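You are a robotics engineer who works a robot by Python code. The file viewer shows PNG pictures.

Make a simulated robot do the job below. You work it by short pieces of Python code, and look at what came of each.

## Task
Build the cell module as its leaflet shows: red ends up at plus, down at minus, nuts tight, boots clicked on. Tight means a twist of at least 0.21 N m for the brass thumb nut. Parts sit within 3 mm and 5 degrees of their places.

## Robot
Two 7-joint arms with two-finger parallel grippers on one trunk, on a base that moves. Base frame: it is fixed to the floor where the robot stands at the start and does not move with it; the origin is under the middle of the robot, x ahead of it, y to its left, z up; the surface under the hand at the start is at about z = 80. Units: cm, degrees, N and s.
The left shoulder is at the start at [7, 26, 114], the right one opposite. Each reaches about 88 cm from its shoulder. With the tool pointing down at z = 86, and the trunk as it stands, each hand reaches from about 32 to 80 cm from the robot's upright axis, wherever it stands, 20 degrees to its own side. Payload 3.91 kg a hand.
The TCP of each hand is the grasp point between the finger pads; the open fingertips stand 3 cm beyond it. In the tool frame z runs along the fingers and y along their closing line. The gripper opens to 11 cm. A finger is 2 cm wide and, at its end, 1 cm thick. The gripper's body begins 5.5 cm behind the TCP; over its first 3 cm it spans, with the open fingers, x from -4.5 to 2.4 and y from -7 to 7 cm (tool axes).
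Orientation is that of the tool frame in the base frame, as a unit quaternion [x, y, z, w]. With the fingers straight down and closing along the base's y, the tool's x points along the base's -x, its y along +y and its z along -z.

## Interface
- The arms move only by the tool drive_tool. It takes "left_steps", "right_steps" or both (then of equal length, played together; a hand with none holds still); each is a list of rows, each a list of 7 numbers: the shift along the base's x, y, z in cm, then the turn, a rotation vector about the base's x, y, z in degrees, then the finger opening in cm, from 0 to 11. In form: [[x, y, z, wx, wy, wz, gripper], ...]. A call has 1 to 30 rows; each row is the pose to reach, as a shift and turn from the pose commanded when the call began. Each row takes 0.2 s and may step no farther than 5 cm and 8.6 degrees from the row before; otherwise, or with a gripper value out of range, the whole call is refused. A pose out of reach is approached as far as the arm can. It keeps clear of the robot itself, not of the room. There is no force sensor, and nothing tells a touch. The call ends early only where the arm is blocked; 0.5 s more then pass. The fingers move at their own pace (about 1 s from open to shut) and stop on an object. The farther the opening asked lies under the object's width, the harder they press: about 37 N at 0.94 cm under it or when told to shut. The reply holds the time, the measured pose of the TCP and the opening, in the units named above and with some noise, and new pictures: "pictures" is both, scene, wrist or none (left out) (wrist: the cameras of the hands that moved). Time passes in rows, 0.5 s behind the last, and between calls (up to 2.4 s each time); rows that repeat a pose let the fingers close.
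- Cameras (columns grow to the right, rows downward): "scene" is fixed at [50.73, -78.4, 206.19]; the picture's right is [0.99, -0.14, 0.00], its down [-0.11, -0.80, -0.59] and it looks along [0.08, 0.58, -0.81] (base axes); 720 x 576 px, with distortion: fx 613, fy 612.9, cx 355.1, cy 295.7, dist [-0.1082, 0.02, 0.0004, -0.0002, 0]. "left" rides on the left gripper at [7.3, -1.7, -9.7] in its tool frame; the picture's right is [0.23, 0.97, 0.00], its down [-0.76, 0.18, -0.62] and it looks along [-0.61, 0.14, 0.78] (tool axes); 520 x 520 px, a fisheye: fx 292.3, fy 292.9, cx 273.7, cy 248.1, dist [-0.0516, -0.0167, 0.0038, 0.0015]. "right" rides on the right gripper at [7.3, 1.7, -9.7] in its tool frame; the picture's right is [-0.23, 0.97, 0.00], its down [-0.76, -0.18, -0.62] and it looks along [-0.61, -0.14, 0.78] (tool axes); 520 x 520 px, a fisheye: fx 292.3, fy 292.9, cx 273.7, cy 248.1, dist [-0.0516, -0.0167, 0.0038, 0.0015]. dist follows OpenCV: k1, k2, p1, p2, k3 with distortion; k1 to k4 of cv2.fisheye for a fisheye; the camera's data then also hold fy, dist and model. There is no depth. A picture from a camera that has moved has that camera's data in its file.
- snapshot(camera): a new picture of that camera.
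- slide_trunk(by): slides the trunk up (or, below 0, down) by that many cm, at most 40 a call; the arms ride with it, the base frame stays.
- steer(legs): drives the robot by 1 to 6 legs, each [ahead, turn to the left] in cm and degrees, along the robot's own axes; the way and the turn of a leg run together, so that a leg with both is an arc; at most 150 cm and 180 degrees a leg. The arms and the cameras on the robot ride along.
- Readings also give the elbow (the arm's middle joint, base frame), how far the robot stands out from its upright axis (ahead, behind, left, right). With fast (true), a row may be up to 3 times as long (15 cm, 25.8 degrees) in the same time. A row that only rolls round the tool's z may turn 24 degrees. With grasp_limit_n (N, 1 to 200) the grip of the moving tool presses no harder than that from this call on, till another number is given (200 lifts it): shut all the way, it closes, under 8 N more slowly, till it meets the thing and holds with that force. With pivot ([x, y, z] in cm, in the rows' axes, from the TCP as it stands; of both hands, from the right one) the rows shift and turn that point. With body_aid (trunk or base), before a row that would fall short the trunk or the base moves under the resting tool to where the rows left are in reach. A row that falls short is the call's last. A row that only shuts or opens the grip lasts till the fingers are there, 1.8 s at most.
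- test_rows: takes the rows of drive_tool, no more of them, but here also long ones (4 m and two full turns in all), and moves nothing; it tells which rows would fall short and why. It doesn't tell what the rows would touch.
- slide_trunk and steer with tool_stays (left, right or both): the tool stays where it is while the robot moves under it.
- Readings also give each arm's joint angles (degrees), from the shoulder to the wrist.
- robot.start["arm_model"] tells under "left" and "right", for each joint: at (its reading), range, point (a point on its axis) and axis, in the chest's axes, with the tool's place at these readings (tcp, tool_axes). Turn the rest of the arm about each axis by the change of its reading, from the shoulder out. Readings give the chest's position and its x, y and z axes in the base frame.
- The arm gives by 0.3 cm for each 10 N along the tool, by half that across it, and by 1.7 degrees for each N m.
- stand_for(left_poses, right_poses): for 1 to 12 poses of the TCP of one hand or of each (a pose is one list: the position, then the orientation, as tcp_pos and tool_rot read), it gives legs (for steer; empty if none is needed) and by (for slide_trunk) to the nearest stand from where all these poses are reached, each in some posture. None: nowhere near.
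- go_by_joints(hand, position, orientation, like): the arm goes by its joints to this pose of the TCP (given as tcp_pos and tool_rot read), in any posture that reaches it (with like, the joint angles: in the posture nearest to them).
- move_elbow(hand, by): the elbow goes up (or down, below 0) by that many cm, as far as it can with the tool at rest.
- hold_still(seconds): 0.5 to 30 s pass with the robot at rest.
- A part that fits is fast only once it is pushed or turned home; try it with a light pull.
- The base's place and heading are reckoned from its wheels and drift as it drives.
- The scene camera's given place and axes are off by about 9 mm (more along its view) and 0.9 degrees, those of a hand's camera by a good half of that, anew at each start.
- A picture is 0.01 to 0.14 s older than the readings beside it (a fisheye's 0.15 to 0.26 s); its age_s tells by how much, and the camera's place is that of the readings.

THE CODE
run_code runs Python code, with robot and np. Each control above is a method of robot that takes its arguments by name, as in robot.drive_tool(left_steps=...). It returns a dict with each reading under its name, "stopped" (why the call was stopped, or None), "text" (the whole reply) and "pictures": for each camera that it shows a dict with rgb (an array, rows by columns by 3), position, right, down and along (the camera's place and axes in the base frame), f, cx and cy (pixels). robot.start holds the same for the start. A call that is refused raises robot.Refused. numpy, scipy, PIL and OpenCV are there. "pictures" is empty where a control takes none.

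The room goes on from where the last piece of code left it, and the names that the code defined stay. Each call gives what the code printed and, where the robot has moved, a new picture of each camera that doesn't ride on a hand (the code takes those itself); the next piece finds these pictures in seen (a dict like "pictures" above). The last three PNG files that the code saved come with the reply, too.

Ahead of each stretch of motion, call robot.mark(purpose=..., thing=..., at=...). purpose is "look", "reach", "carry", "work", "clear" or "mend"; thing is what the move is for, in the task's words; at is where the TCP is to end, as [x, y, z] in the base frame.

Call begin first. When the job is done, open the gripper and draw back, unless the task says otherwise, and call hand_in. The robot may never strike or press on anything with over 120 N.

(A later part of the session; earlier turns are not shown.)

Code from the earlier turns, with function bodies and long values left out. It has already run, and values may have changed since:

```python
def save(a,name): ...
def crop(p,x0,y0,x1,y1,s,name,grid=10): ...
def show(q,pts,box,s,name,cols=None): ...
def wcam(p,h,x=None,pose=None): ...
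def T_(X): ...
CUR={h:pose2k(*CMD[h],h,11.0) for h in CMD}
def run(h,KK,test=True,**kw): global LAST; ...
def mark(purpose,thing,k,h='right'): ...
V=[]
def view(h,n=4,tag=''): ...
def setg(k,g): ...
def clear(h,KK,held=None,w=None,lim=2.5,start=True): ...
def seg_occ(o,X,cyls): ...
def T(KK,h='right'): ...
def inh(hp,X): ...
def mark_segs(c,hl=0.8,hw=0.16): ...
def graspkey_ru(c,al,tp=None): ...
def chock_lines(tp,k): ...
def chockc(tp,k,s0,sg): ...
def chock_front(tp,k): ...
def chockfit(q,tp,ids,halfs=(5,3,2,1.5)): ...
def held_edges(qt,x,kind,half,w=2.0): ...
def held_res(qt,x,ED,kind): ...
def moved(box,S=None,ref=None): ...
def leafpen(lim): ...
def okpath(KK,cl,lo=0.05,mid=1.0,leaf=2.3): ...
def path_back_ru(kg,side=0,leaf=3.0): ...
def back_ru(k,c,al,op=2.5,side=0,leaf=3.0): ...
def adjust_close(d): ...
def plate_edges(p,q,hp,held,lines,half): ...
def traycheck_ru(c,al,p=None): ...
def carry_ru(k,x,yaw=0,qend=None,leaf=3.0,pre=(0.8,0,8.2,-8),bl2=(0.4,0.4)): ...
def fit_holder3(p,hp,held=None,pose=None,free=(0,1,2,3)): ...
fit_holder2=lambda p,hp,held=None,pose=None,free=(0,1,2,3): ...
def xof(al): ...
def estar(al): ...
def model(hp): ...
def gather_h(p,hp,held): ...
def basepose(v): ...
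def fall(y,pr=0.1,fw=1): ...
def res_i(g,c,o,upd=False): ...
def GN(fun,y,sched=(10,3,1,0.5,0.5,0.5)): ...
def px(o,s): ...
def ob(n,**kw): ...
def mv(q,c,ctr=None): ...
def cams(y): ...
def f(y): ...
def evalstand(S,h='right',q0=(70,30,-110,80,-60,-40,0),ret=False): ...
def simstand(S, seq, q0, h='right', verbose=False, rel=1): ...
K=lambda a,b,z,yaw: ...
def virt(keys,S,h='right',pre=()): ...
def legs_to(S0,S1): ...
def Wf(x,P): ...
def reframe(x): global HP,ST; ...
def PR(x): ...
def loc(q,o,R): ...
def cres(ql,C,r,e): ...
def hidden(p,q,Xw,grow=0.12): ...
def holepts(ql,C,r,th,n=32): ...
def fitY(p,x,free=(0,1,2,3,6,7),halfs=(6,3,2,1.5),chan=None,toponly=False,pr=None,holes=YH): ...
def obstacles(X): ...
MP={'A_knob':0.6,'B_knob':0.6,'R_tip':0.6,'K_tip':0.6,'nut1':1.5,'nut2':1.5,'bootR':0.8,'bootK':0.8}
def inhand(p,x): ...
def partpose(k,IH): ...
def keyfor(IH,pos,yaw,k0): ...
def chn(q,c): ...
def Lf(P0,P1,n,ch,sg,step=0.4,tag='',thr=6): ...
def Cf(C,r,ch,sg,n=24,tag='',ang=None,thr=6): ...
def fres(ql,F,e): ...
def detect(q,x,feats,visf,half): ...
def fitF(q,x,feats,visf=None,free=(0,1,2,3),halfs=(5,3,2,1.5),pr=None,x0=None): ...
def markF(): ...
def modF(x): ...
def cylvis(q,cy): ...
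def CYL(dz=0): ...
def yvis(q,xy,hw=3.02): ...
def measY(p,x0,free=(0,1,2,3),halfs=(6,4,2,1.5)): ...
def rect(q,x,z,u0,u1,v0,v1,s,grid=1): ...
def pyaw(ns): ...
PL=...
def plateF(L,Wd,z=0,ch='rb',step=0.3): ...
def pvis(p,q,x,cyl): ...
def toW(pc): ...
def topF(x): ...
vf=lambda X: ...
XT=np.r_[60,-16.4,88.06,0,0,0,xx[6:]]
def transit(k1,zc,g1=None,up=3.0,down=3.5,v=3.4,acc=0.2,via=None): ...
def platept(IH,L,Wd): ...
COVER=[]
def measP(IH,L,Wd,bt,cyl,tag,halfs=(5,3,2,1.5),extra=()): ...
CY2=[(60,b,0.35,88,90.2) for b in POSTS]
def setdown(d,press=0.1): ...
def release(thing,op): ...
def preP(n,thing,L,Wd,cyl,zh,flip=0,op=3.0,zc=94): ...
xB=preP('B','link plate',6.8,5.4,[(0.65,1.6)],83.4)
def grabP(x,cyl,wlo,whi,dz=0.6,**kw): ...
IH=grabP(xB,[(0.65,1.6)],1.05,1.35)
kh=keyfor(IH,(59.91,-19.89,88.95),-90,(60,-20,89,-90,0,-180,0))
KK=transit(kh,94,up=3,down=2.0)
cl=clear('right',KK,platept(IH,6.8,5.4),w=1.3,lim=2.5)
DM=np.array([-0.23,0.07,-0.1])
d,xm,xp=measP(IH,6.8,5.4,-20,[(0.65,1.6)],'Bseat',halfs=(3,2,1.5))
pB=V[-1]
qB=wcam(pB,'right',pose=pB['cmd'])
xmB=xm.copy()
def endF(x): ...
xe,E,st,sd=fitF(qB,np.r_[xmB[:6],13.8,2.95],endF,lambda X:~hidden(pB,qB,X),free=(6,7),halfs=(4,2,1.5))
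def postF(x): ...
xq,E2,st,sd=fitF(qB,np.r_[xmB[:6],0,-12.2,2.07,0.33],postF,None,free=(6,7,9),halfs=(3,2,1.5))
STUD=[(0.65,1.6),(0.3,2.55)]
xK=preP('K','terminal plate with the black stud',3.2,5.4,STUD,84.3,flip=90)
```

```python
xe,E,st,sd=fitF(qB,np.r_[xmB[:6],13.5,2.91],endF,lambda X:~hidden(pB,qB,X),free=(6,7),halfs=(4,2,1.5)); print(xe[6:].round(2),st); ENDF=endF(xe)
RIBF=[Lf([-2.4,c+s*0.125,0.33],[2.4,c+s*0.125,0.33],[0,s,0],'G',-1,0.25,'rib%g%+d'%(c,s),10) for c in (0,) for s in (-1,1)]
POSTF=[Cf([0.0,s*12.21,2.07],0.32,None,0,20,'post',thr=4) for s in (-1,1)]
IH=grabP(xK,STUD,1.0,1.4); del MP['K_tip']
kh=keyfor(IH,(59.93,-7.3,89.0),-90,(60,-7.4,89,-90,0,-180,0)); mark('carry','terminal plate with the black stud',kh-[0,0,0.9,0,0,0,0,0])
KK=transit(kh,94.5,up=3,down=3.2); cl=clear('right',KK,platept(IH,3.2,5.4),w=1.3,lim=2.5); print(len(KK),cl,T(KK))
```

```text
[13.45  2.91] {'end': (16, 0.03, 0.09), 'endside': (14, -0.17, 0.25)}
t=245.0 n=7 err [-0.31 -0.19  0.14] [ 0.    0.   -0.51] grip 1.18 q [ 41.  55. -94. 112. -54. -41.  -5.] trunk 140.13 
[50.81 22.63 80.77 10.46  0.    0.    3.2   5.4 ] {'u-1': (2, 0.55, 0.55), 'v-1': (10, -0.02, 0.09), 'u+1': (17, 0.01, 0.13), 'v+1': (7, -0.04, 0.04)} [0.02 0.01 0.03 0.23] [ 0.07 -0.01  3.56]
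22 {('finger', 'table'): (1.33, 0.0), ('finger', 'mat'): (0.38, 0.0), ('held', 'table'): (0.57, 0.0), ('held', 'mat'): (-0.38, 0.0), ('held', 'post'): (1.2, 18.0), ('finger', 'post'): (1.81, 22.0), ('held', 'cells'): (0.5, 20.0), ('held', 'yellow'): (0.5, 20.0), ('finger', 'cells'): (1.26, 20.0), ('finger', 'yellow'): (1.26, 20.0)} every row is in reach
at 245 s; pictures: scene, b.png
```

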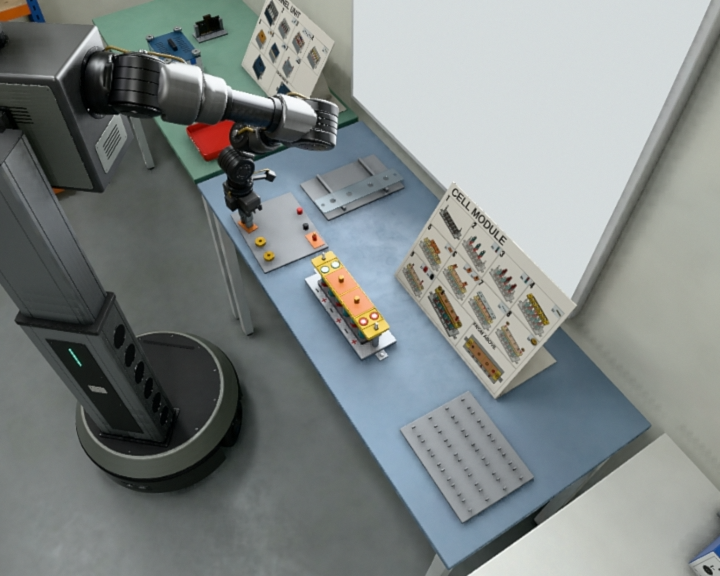

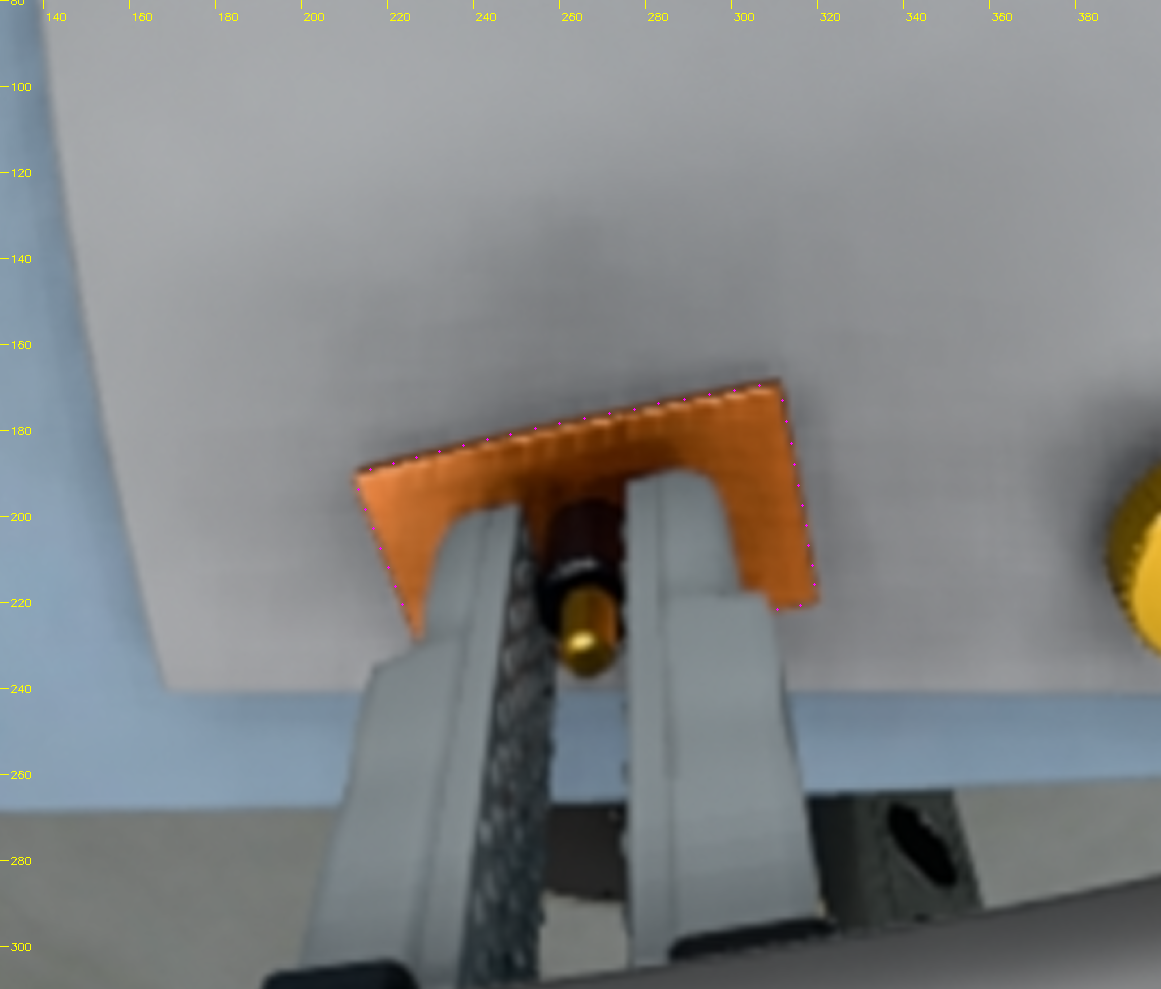

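```python
def plateF(L,Wd,z=0,ch='rb',step=0.3):
    F=[]
    for s in (-1,1):
        zz=z-0.17*(s>0)
        F+=[Lf([s*L/2,-Wd/2+0.25,zz],[s*L/2,Wd/2-0.25,zz],[s,0,0],ch,-1,step if s>0 else 0.12,'u%+d'%s,10),Lf([-L/2+0.25,s*Wd/2,z],[L/2-0.25,s*Wd/2,z],[0,s,0],ch,-1,step,'v%+d'%s,10)]
    return F
p=V[-1]; q=wcam(p,'right',pose=p['cmd'])
x2,E,st,sd=fitF(q,xK,lambda x:plateF(x[6],x[7]),pvis(p,q,xK,STUD),free=(0,1,2,3),halfs=(4,3,2,1.5)); IH=inhand(p,x2); print(x2.round(2),st,IH[0].round(2))
def measP(IH,L,Wd,bt,cyl,tag,halfs=(5,3,2,1.5),extra=()):
    p=view('right',8,tag); q=wcam(p,'right',pose=p['cmd']); xp=np.r_[partpose(p['k'],IH),L,Wd]
    xv,E1,s1,sd1=fitF(q,xp,lambda x:plateF(x[6],x[7],ch='rg'),pvis(p,q,xp,cyl),free=(0,1,3),halfs=(2,1.5))
    o,R=PR(xp); c=R.T@(q['position']-o); pv=pvis(p,q,xp,cyl)
    def vf(X):
        Xl=(X-o)@R; P=c+(Xl-c)*((-0.1-c[2])/(Xl[:,2]-c[2]))[:,None]; m=((np.abs(P[:,0])>L/2+0.1)|(np.abs(P[:,1])>Wd/2+0.1))&pv(X)
        return m&~seg_occ(q['position'],X,CY2[2:])
    x0=XT.copy(); x0[:3]+=DM; FF=[F for F in topF(XT) if F['t']=='L' or not any(b0<F['C'][1]-16.4<b1 for b0,b1 in COVER)]+list(extra)
    xm,E2,s2,sd2=fitF(q,x0,FF,vf,halfs=halfs,pr=np.array([0,0,2.0,0.5,0,0,0,0]))
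    om,Rm=PR(xm); tgt=T_(om+Rm@[0,bt+16.4,0]); d=np.r_[tgt-xp[:3],xm[3]-90-xp[3]]
    print(' plate',xp[:4].round(2),'seen',xv[:4].round(2),'\n module',xm[:4].round(2),s2,sd2.round(3),'\n d',d.round(2)); show(q,E1+E2,(130,0,400,310),4.3,'a.png'); return d,xm,xp
kh=keyfor(IH,(59.93,-7.3,89.0),-90,(60,-7.4,89,-90,0,-180,0)); KK=transit(kh,94.5,up=3,down=3.2); run('right',KK)
DM=np.array([-0.07,0.1,-0.1]); d,xm,xp=measP(IH,3.2,5.4,-7.4,STUD,'Khover',extra=RIBF+ENDF)
```

```text
[50.73 22.62 80.74 10.64  0.    0.    3.2   5.4 ] {'u-1': (4, -0.24, 0.24), 'v-1': (10, 0.05, 0.09), 'u+1': (17, -0.08, 0.17), 'v+1': (7, 0.04, 0.04)} [-0.01 -0.02  3.59]
t=249.7 n=22 err [-0.23 -0.39  0.23] [ 0.41 -0.01 -0.34] grip 1.17 q [  41.   99. -114.  111.  -17.  -13.   51.] trunk 139.89 
 plate [ 59.93  -7.3   89.   -90.  ] seen [ 59.93  -7.31  89.   -89.99] 
 module [ 59.89 -16.2   87.99  -0.1 ] {'side-1': (23, 0.02, 0.11), 'side+1': (28, -0.01, 0.09), 'rib0-1': (20, 0.21, 0.21), 'rib0+1': (20, 0.18, 0.18), 'endside': (5, -0.15, 0.15)} [0.006 0.005 0.018 0.055] 
 d [-0.02  0.1  -1.01 -0.1 ]
at 250 s; pictures: scene, a.png
```

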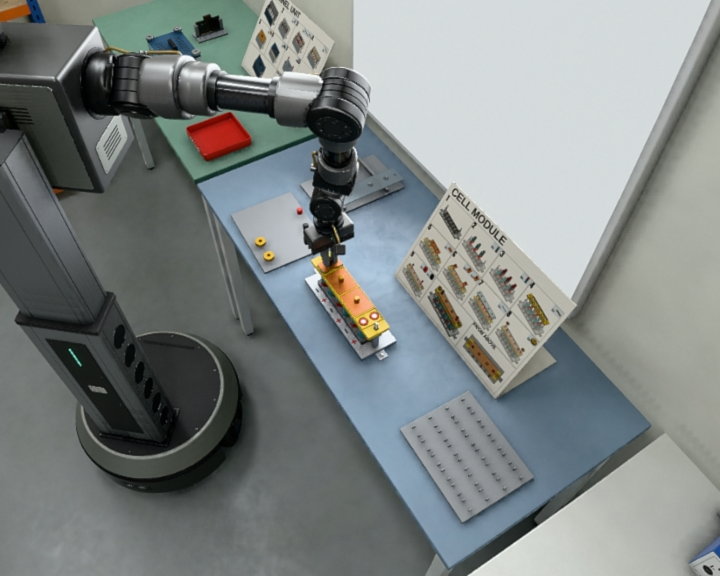

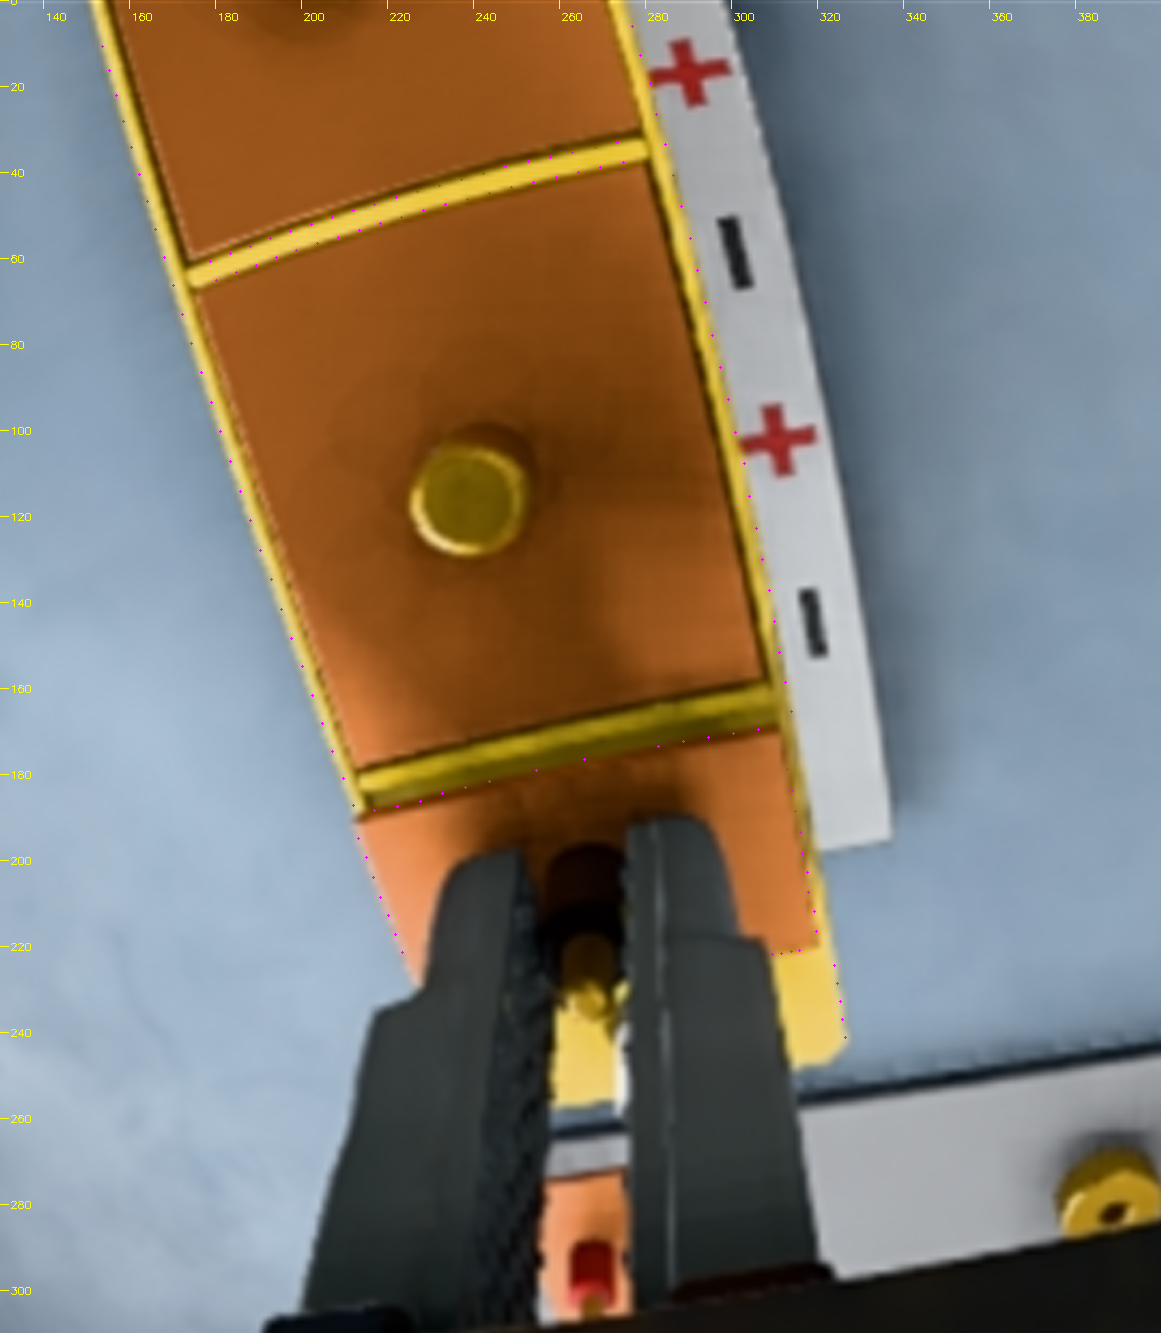

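```python
setdown([-0.02,0.09,-1.0,-0.1])
DM=np.array([-0.11,0.2,-0.15]); d,xm,xp=measP(IH,3.2,5.4,-7.4,STUD,'Kseat',halfs=(3,2,1.5),extra=RIBF+ENDF)
```

```text
t=251.1 n=7 err [-0.04 -0.44  0.21] [ 0.47 -0.11 -0.09] grip 1.17 q [  40.   98. -115.  110.  -15.  -13.   51.] trunk 139.89 
 plate [ 59.91  -7.21  88.1  -90.1 ] seen [ 59.91  -7.17  88.1  -89.55] 
 module [ 59.86 -16.29  88.03  -0.2 ] {'side-1': (30, 0.05, 0.12), 'side+1': (34, -0.01, 0.09), 'rib0-1': (20, 0.24, 0.24), 'rib0+1': (20, 0.24, 0.24), 'end': (2, -1.26, 1.26), 'endside': (6, -0.13, 0.13)} [0.006 0.005 0.014 0.044] 
 d [-0.02 -0.08 -0.07 -0.1 ]
at 251 s; pictures: scene, a.png
```

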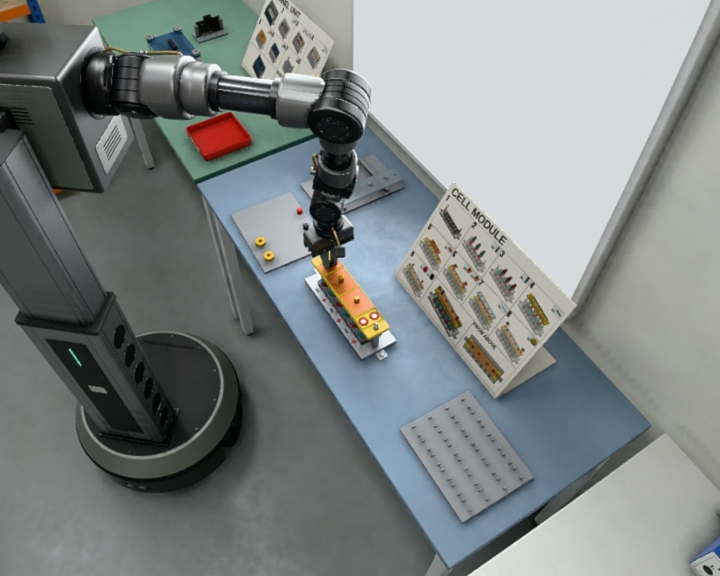

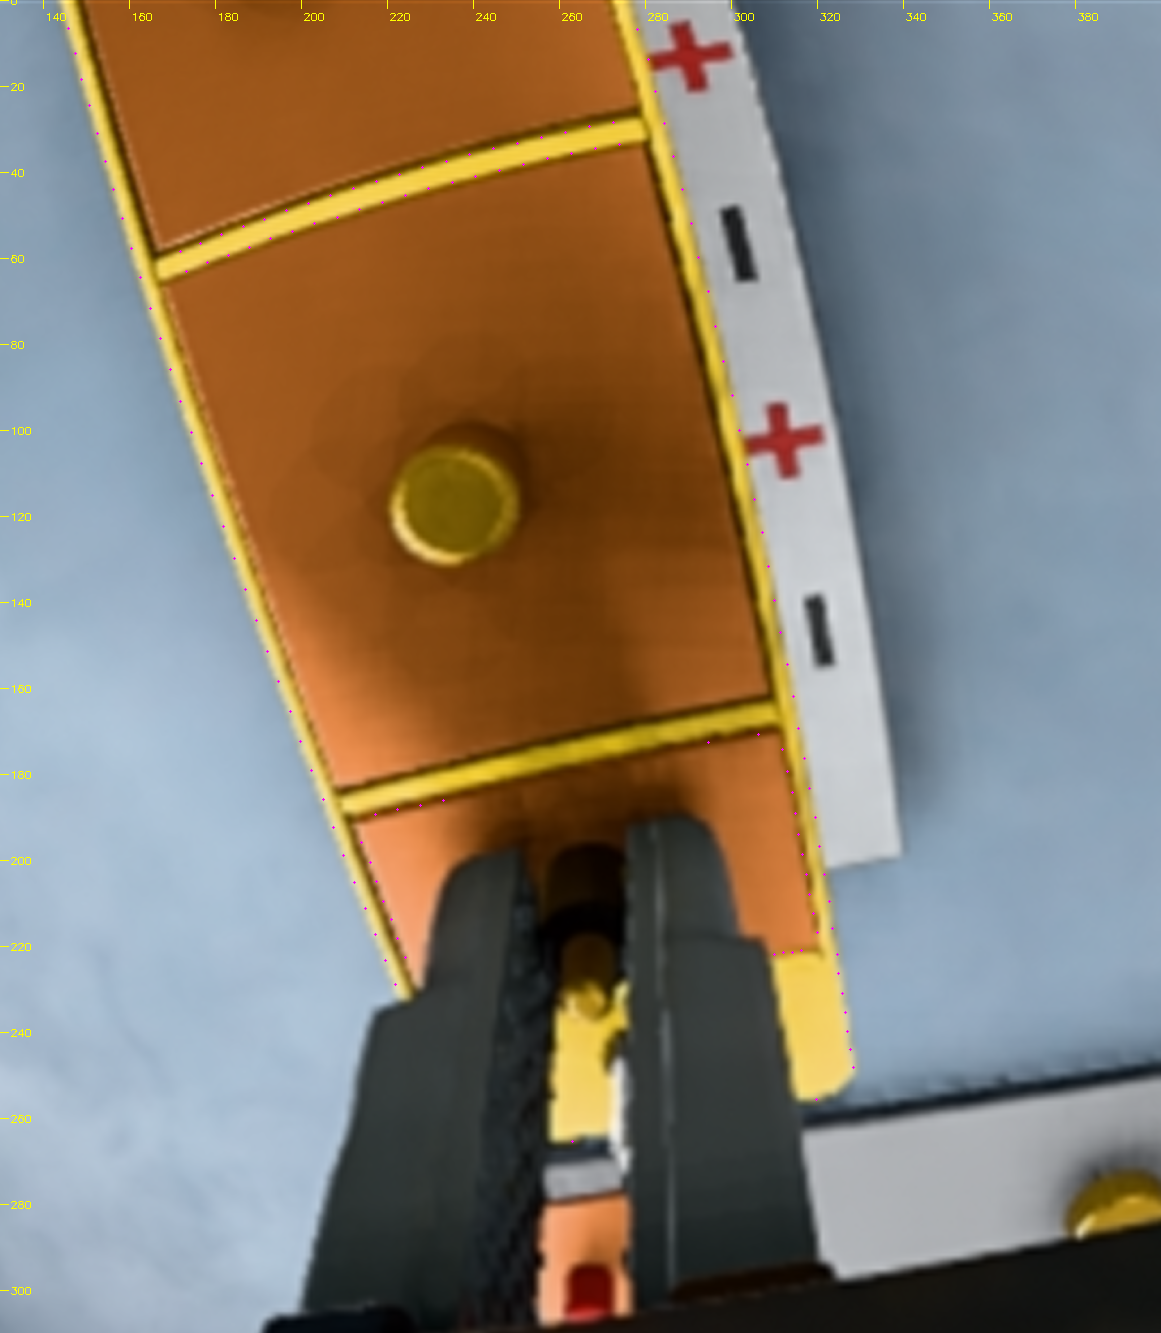

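```python
COVER.append((-9.2,-5.6)); CY2+= [(60,-7.4,0.7,88,89.9),(60,-7.4,0.35,88,90.85)]
release('terminal plate with the black stud',2.6)
PL['R']=(np.array([63.75,8.25])+[0.15,-0.2],-89.8)
c,yw=PL['R']
def preP(n,thing,L,Wd,cyl,zh,flip=0,op=3.0,zc=94,up=2.5):
    c,yw=PL[n]; kg=np.array([c[0]-0.15,c[1]+0.2,zh,yw+flip,0,-180,op,0]); mark('reach',thing,np.r_[kg[:2],81.4,kg[3:]])
    KK=transit(kg,zc,up=up,down=2.0); cl=clear('right',KK,w=op,lim=2); print(len(KK),cl); assert all(v[0]>1.5 for k,v in cl.items() if 3<v[1]<len(KK)-6); run('right',KK)
    p=view('right',8,n+'pre'); q=wcam(p,'right',pose=p['cmd']); x=np.array([kg[0],kg[1],80.8,yw+flip,0,0,L,Wd])
    x,E,st,sd=fitF(q,x,lambda x:plateF(x[6],x[7]),pvis(p,q,x,cyl),free=(0,1,2,3),halfs=(8,5,3,2,1.5)); print(x.round(2),st,sd.round(2)); show(q,E,(130,80,520,330),3.4,'a.png'); return x
xR=preP('R','terminal plate with the red stud',3.2,5.4,STUD,84.3,flip=90,zc=94.5,up=3.2)
```

```text
t=251.7 n=1 err [-0.03 -0.44  0.19] [-0.12  0.19 -0.09] grip 2.51 q [  40.   98. -115.  110.  -16.  -13.   51.] trunk 139.89 
20 {('finger', 'cells'): (0.39, 0.0), ('finger', 'yellow'): (0.39, 0.0), ('finger', 'knobs'): (0.69, 0.0), ('finger', 'parts'): (1.07, 18.0)}
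t=255.8 n=20 err [-0.24 -0.36  0.17] [ 0.11 -0.03 -0.46] grip 3.02 q [ 42.  79. -98. 105. -37. -20. -23.] trunk 139.94 
[63.92  8.16 80.73  0.47  0.    0.    3.2   5.4 ] {'u-1': (16, -0.14, 0.14), 'v-1': (10, 0.11, 0.11), 'u+1': (17, -0.09, 0.09), 'v+1': (8, 0.13, 0.13)} [0.02 0.01 0.04 0.22]
at 256 s; pictures: scene, a.png
```

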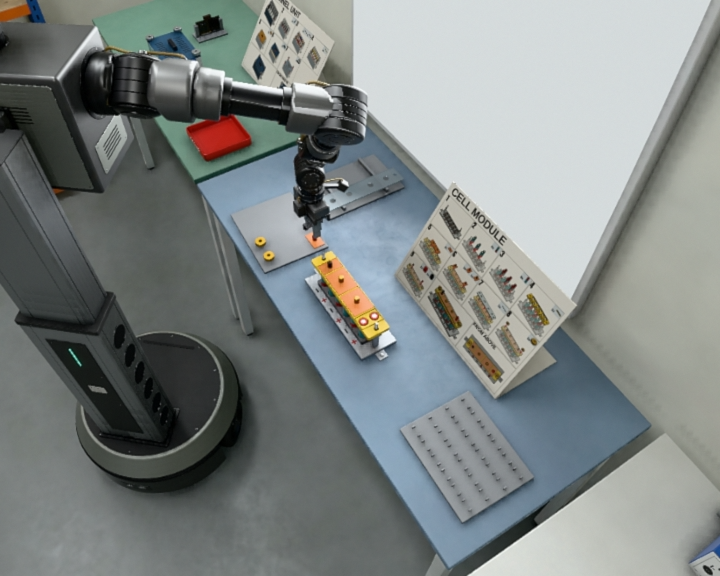

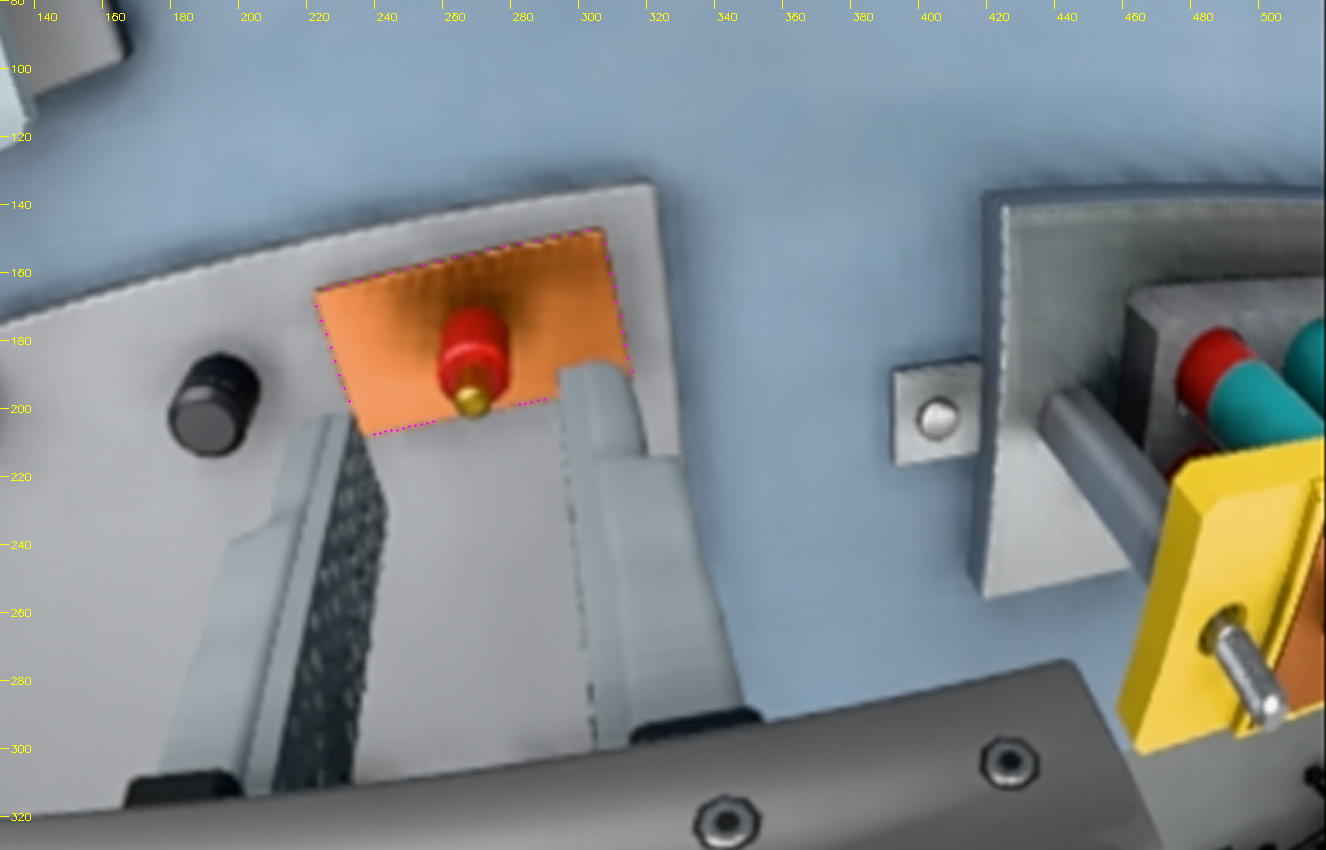

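```python
IH=grabP(xR,STUD,1.0,1.4); del MP['R_tip']
kh=keyfor(IH,(59.78,-25.33,89.05),-90,(60,-25.4,89,-90,0,-180,0)); mark('carry','terminal plate with the red stud',kh-[0,0,0.9,0,0,0,0,0])
KK=transit(kh,95,up=3,down=2.8); cl=clear('right',KK,platept(IH,3.2,5.4),w=1.3,lim=2.5); print(len(KK),cl); assert all(v[0]>2 for k,v in cl.items() if 3<v[1]<len(KK)-7)
run('right',KK)
DM=np.array([-0.22,0.07,-0.05]); d,xm,xp=measP(IH,3.2,5.4,-25.4,STUD,'Rhover',extra=RIBF+ENDF+POSTF[:1])
```

```text
t=257.9 n=7 err [-0.28 -0.34  0.12] [ 0.14  0.09 -0.26] grip 1.15 q [ 40.  76. -99. 100. -33. -19. -26.] trunk 139.94 
[63.93  8.17 80.71  0.35  0.    0.    3.2   5.4 ] {'u-1': (4, -0.38, 0.38), 'v-1': (10, 0.06, 0.09), 'u+1': (17, -0.02, 0.08), 'v+1': (7, 0.06, 0.06)} [0.02 0.01 0.03 0.23] [ 0.01 -0.01  3.63]
22 {('finger', 'table'): (1.33, 0.0), ('finger', 'mat'): (0.38, 0.0), ('held', 'table'): (0.51, 0.0), ('held', 'mat'): (-0.44, 0.0), ('held', 'parts'): (1.59, 0.0), ('held', 'post'): (1.38, 22.0), ('finger', 'post'): (2.02, 19.0), ('held', 'cells'): (0.55, 22.0), ('held', 'yellow'): (0.55, 22.0), ('finger', 'cells'): (1.38, 22.0), ('finger', 'yellow'): (1.38, 22.0)}
t=263.2 n=22 err [-0.01 -0.27 -0.05] [-0.19 -0.12 -0.25] grip 1.14 q [  42.   98. -145.   87.   13.    9.   46.] trunk 140.44 
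 plate [ 59.78 -25.33  89.05 -90.  ] seen [ 59.78 -25.37  89.05 -90.08] 
 module [ 59.77 -16.44  88.15   0.11] {'side-1': (14, 0.06, 0.16), 'side+1': (1, 0.11, 0.11), 'end': (9, -0.01, 0.1), 'endside': (14, -0.06, 0.09), 'post': (9, 0.12, 0.19)} [0.015 0.011 0.032 0.093] 
 d [ 0.01 -0.11 -0.9   0.11]
at 263 s; pictures: scene, b.png, a.png
```

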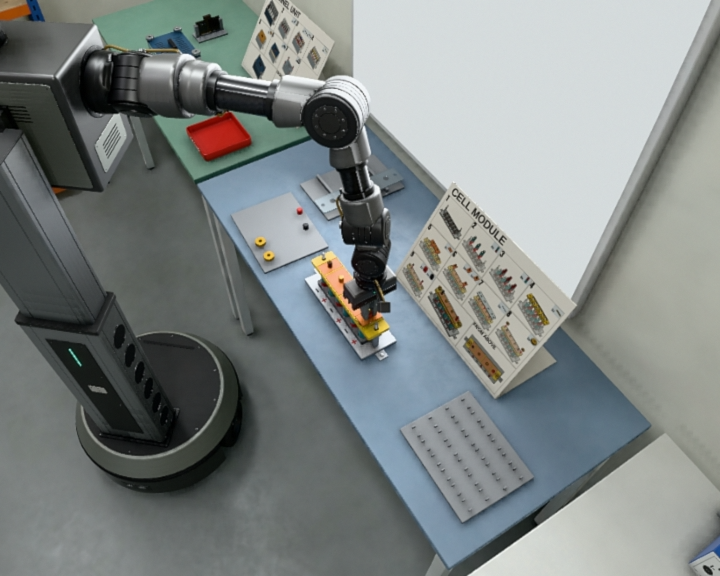

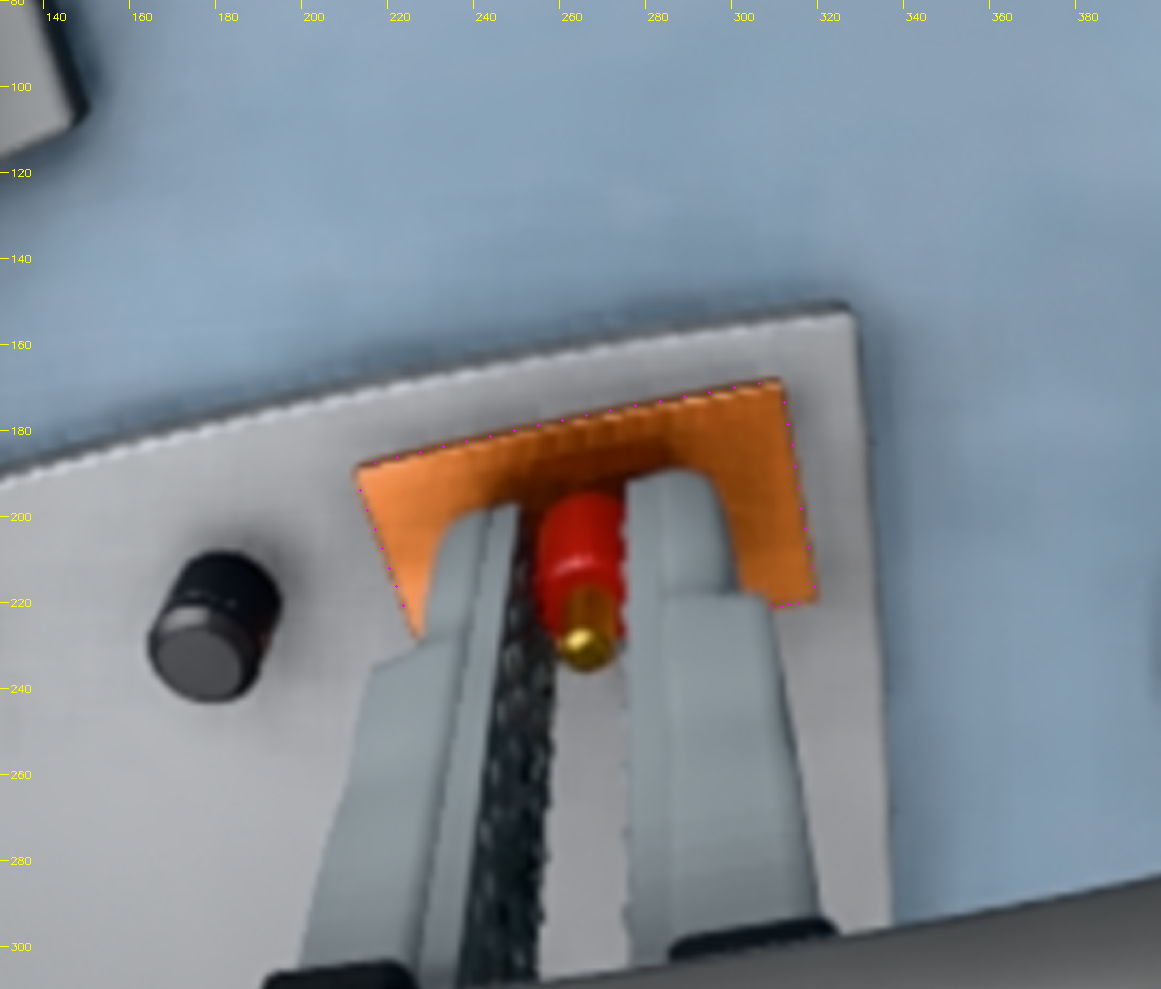

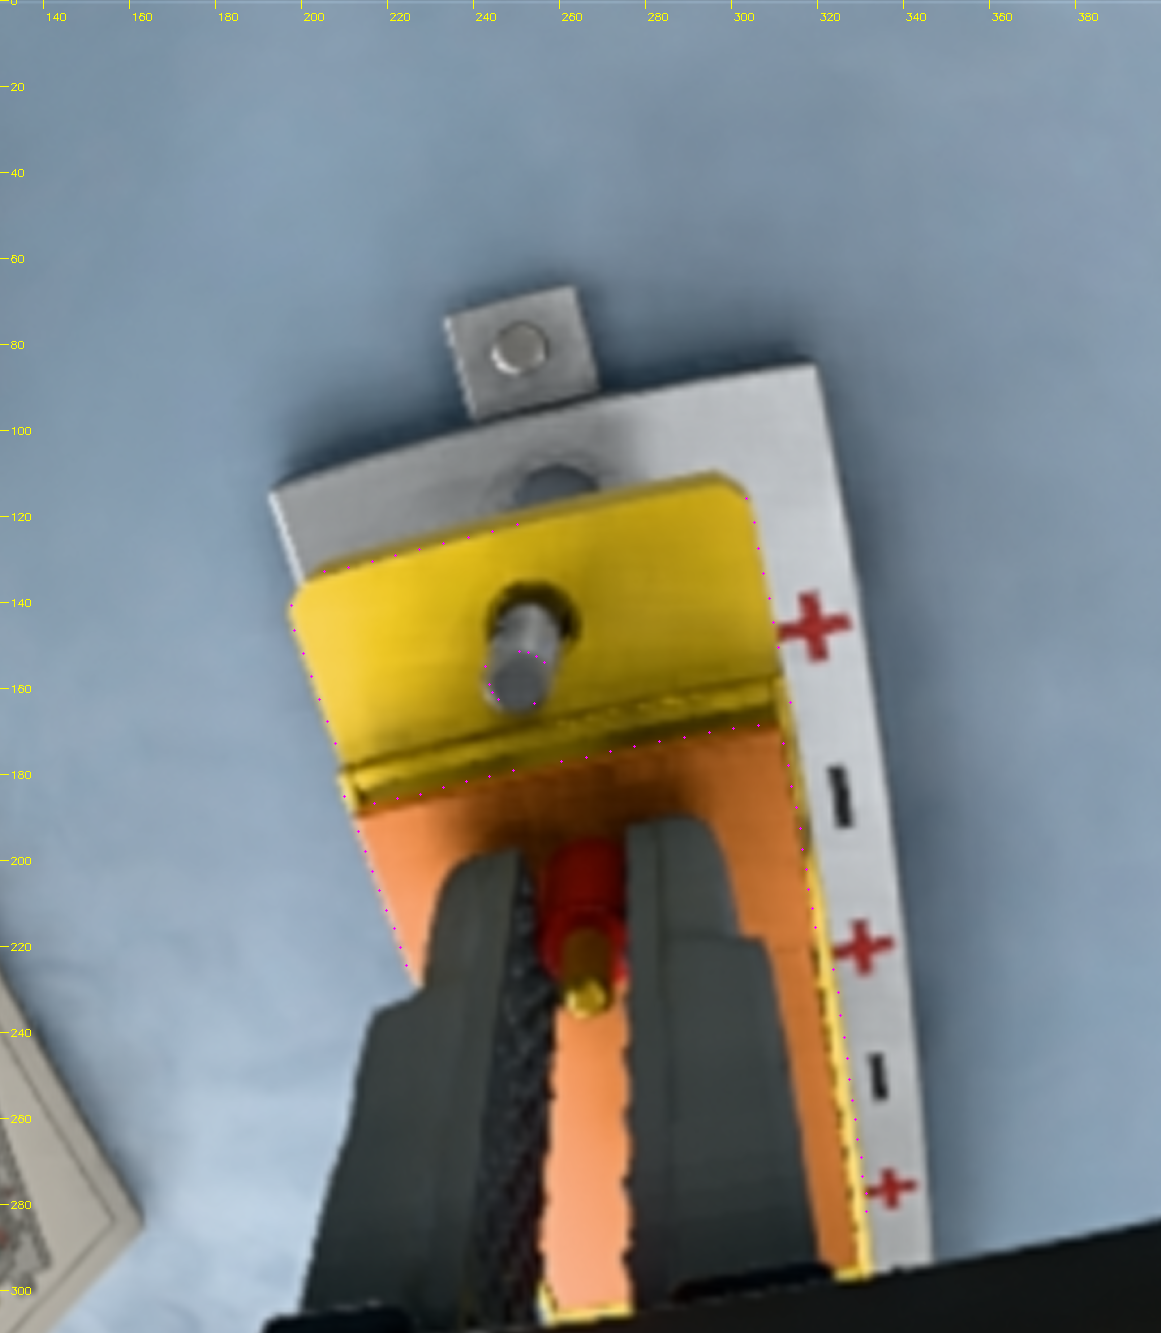

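```python
setdown([0.01,-0.09,-0.92,0.1])
DM=np.array([-0.22,0.0,0.0]); d,xm,xp=measP(IH,3.2,5.4,-25.4,STUD,'Rseat',halfs=(3,2,1.5),extra=RIBF+ENDF+POSTF[:1])
```

```text
t=264.8 n=7 err [-0.19 -0.19  0.15] [-0.19 -0.12 -0.35] grip 1.14 q [  31.   95. -139.   86.   18.    8.   49.] trunk 140.23 
 plate [ 59.79 -25.42  88.23 -89.9 ] seen [ 59.79 -25.43  88.23 -89.74] 
 module [ 59.69 -16.53  87.96   0.19] {'side-1': (22, 0.03, 0.12), 'end': (15, 0.05, 0.1), 'endside': (14, -0.1, 0.13), 'post': (11, 0.22, 0.45)} [0.014 0.01  0.03  0.086] 
 d [-0.07 -0.11 -0.27  0.09]
at 265 s; pictures: scene, a.png
```

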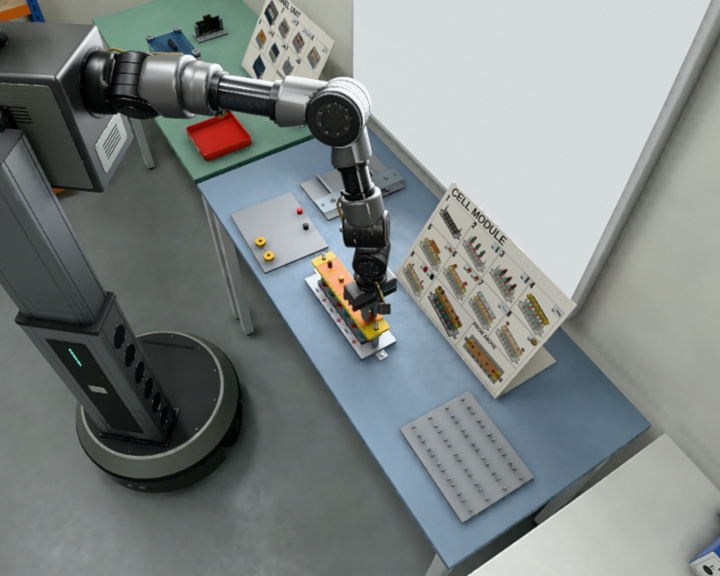

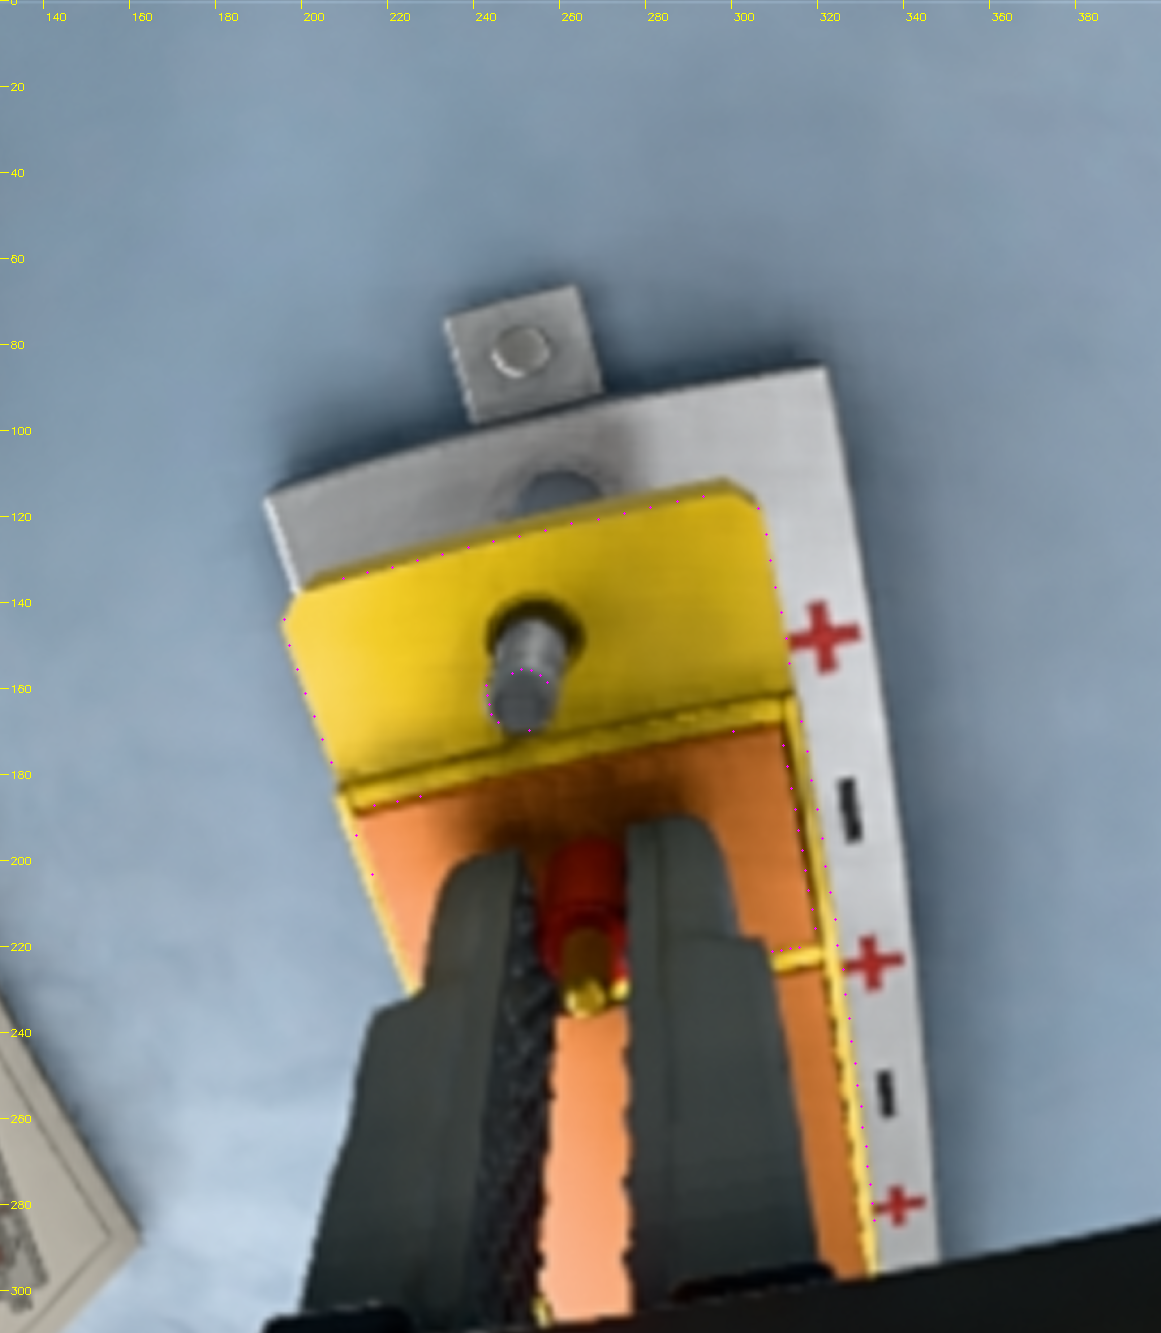

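```python
k1=CUR['right']+[-0.06,-0.06,-0.17,0,0,0,0,0]; run('right',np.array([k1,k1]))
d,xm,xp=measP(IH,3.2,5.4,-25.4,STUD,'Rseat2',halfs=(3,2,1.5),extra=RIBF+ENDF+POSTF[:1])
save(np.concatenate([crop([v for v in V if v['tag']==t][0],195,150,335,245,9,None,10) for t in ('Kseat','Rseat2')]),'a.png')
```

```text
t=265.4 n=2 err [-0.15 -0.14  0.26] [-0.1  -0.06 -0.26] grip 1.14 q [  24.   94. -134.   85.   20.    8.   50.] trunk 140.02 
 plate [ 59.73 -25.48  88.06 -89.9 ] seen [ 59.74 -25.4   88.06 -89.71] 
 module [ 59.72 -16.48  88.     0.13] {'side-1': (13, 0.07, 0.14), 'side+1': (7, 0.02, 0.07), 'endside': (14, -0.03, 0.06), 'post': (13, -0.04, 0.54)} [0.014 0.018 0.024 0.086] 
 d [ 0.01 -0.   -0.06  0.03]
at 265 s; pictures: scene, a.png
```

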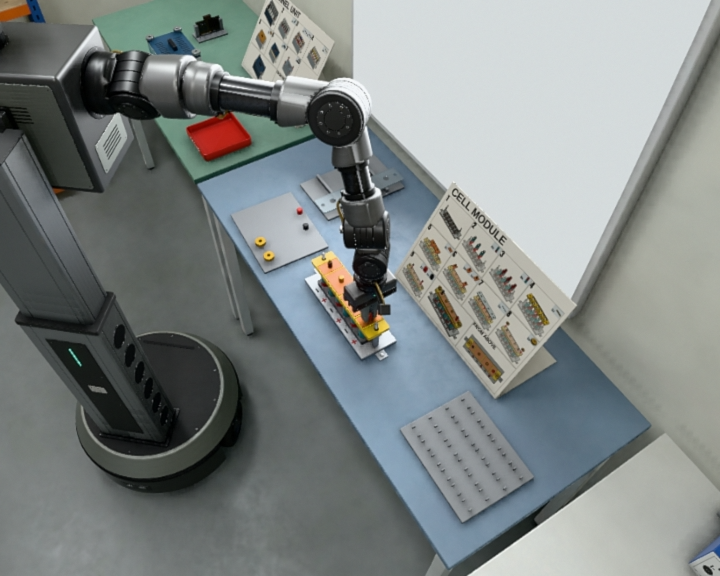

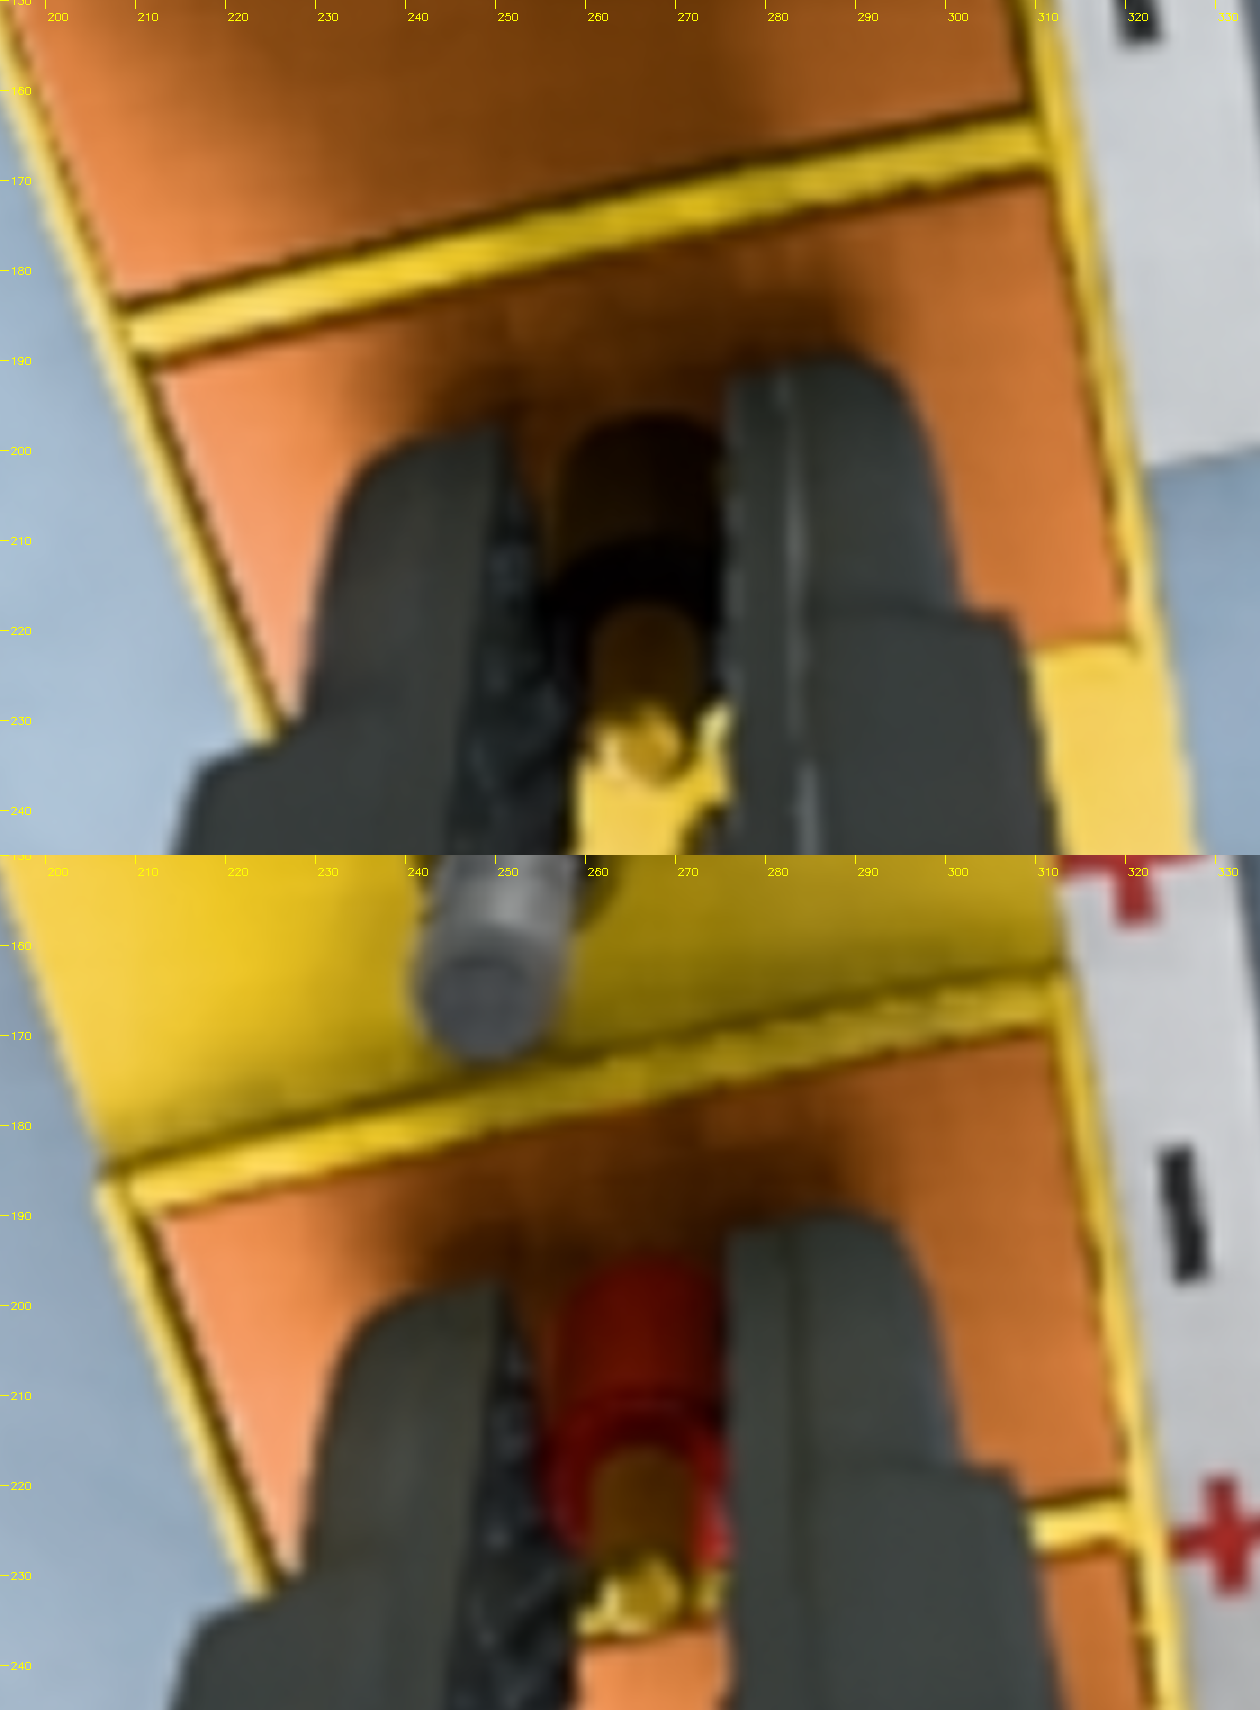

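```python
pY=[v for v in V if v['tag']=='Ypre'][0]; qY=wcam(pY,'right',pose=pY['cmd']); pG=[v for v in V if v['tag']=='Ygrip'][0]; qG=wcam(pG,'right',pose=pG['cmd'])
xC=np.array([84.03,16.97,82.3,0,0,0])
save(np.concatenate([rect(q_,xC,0,-8,14,-4,4,64) for q_ in (qY,qG)]),'a.png')
pS2=[v for v in V if v['tag']=='stand2'][0]; qS2=wcam(pS2,'right',pose=pS2['cmd']); xC2=xC+[0.15,-0.15,0,0,0,0]
save(rect(qS2,xC2,0,-15,15,-4,4,47),'b.png')
```

```text
at 265 s; pictures: a.png, b.png
```

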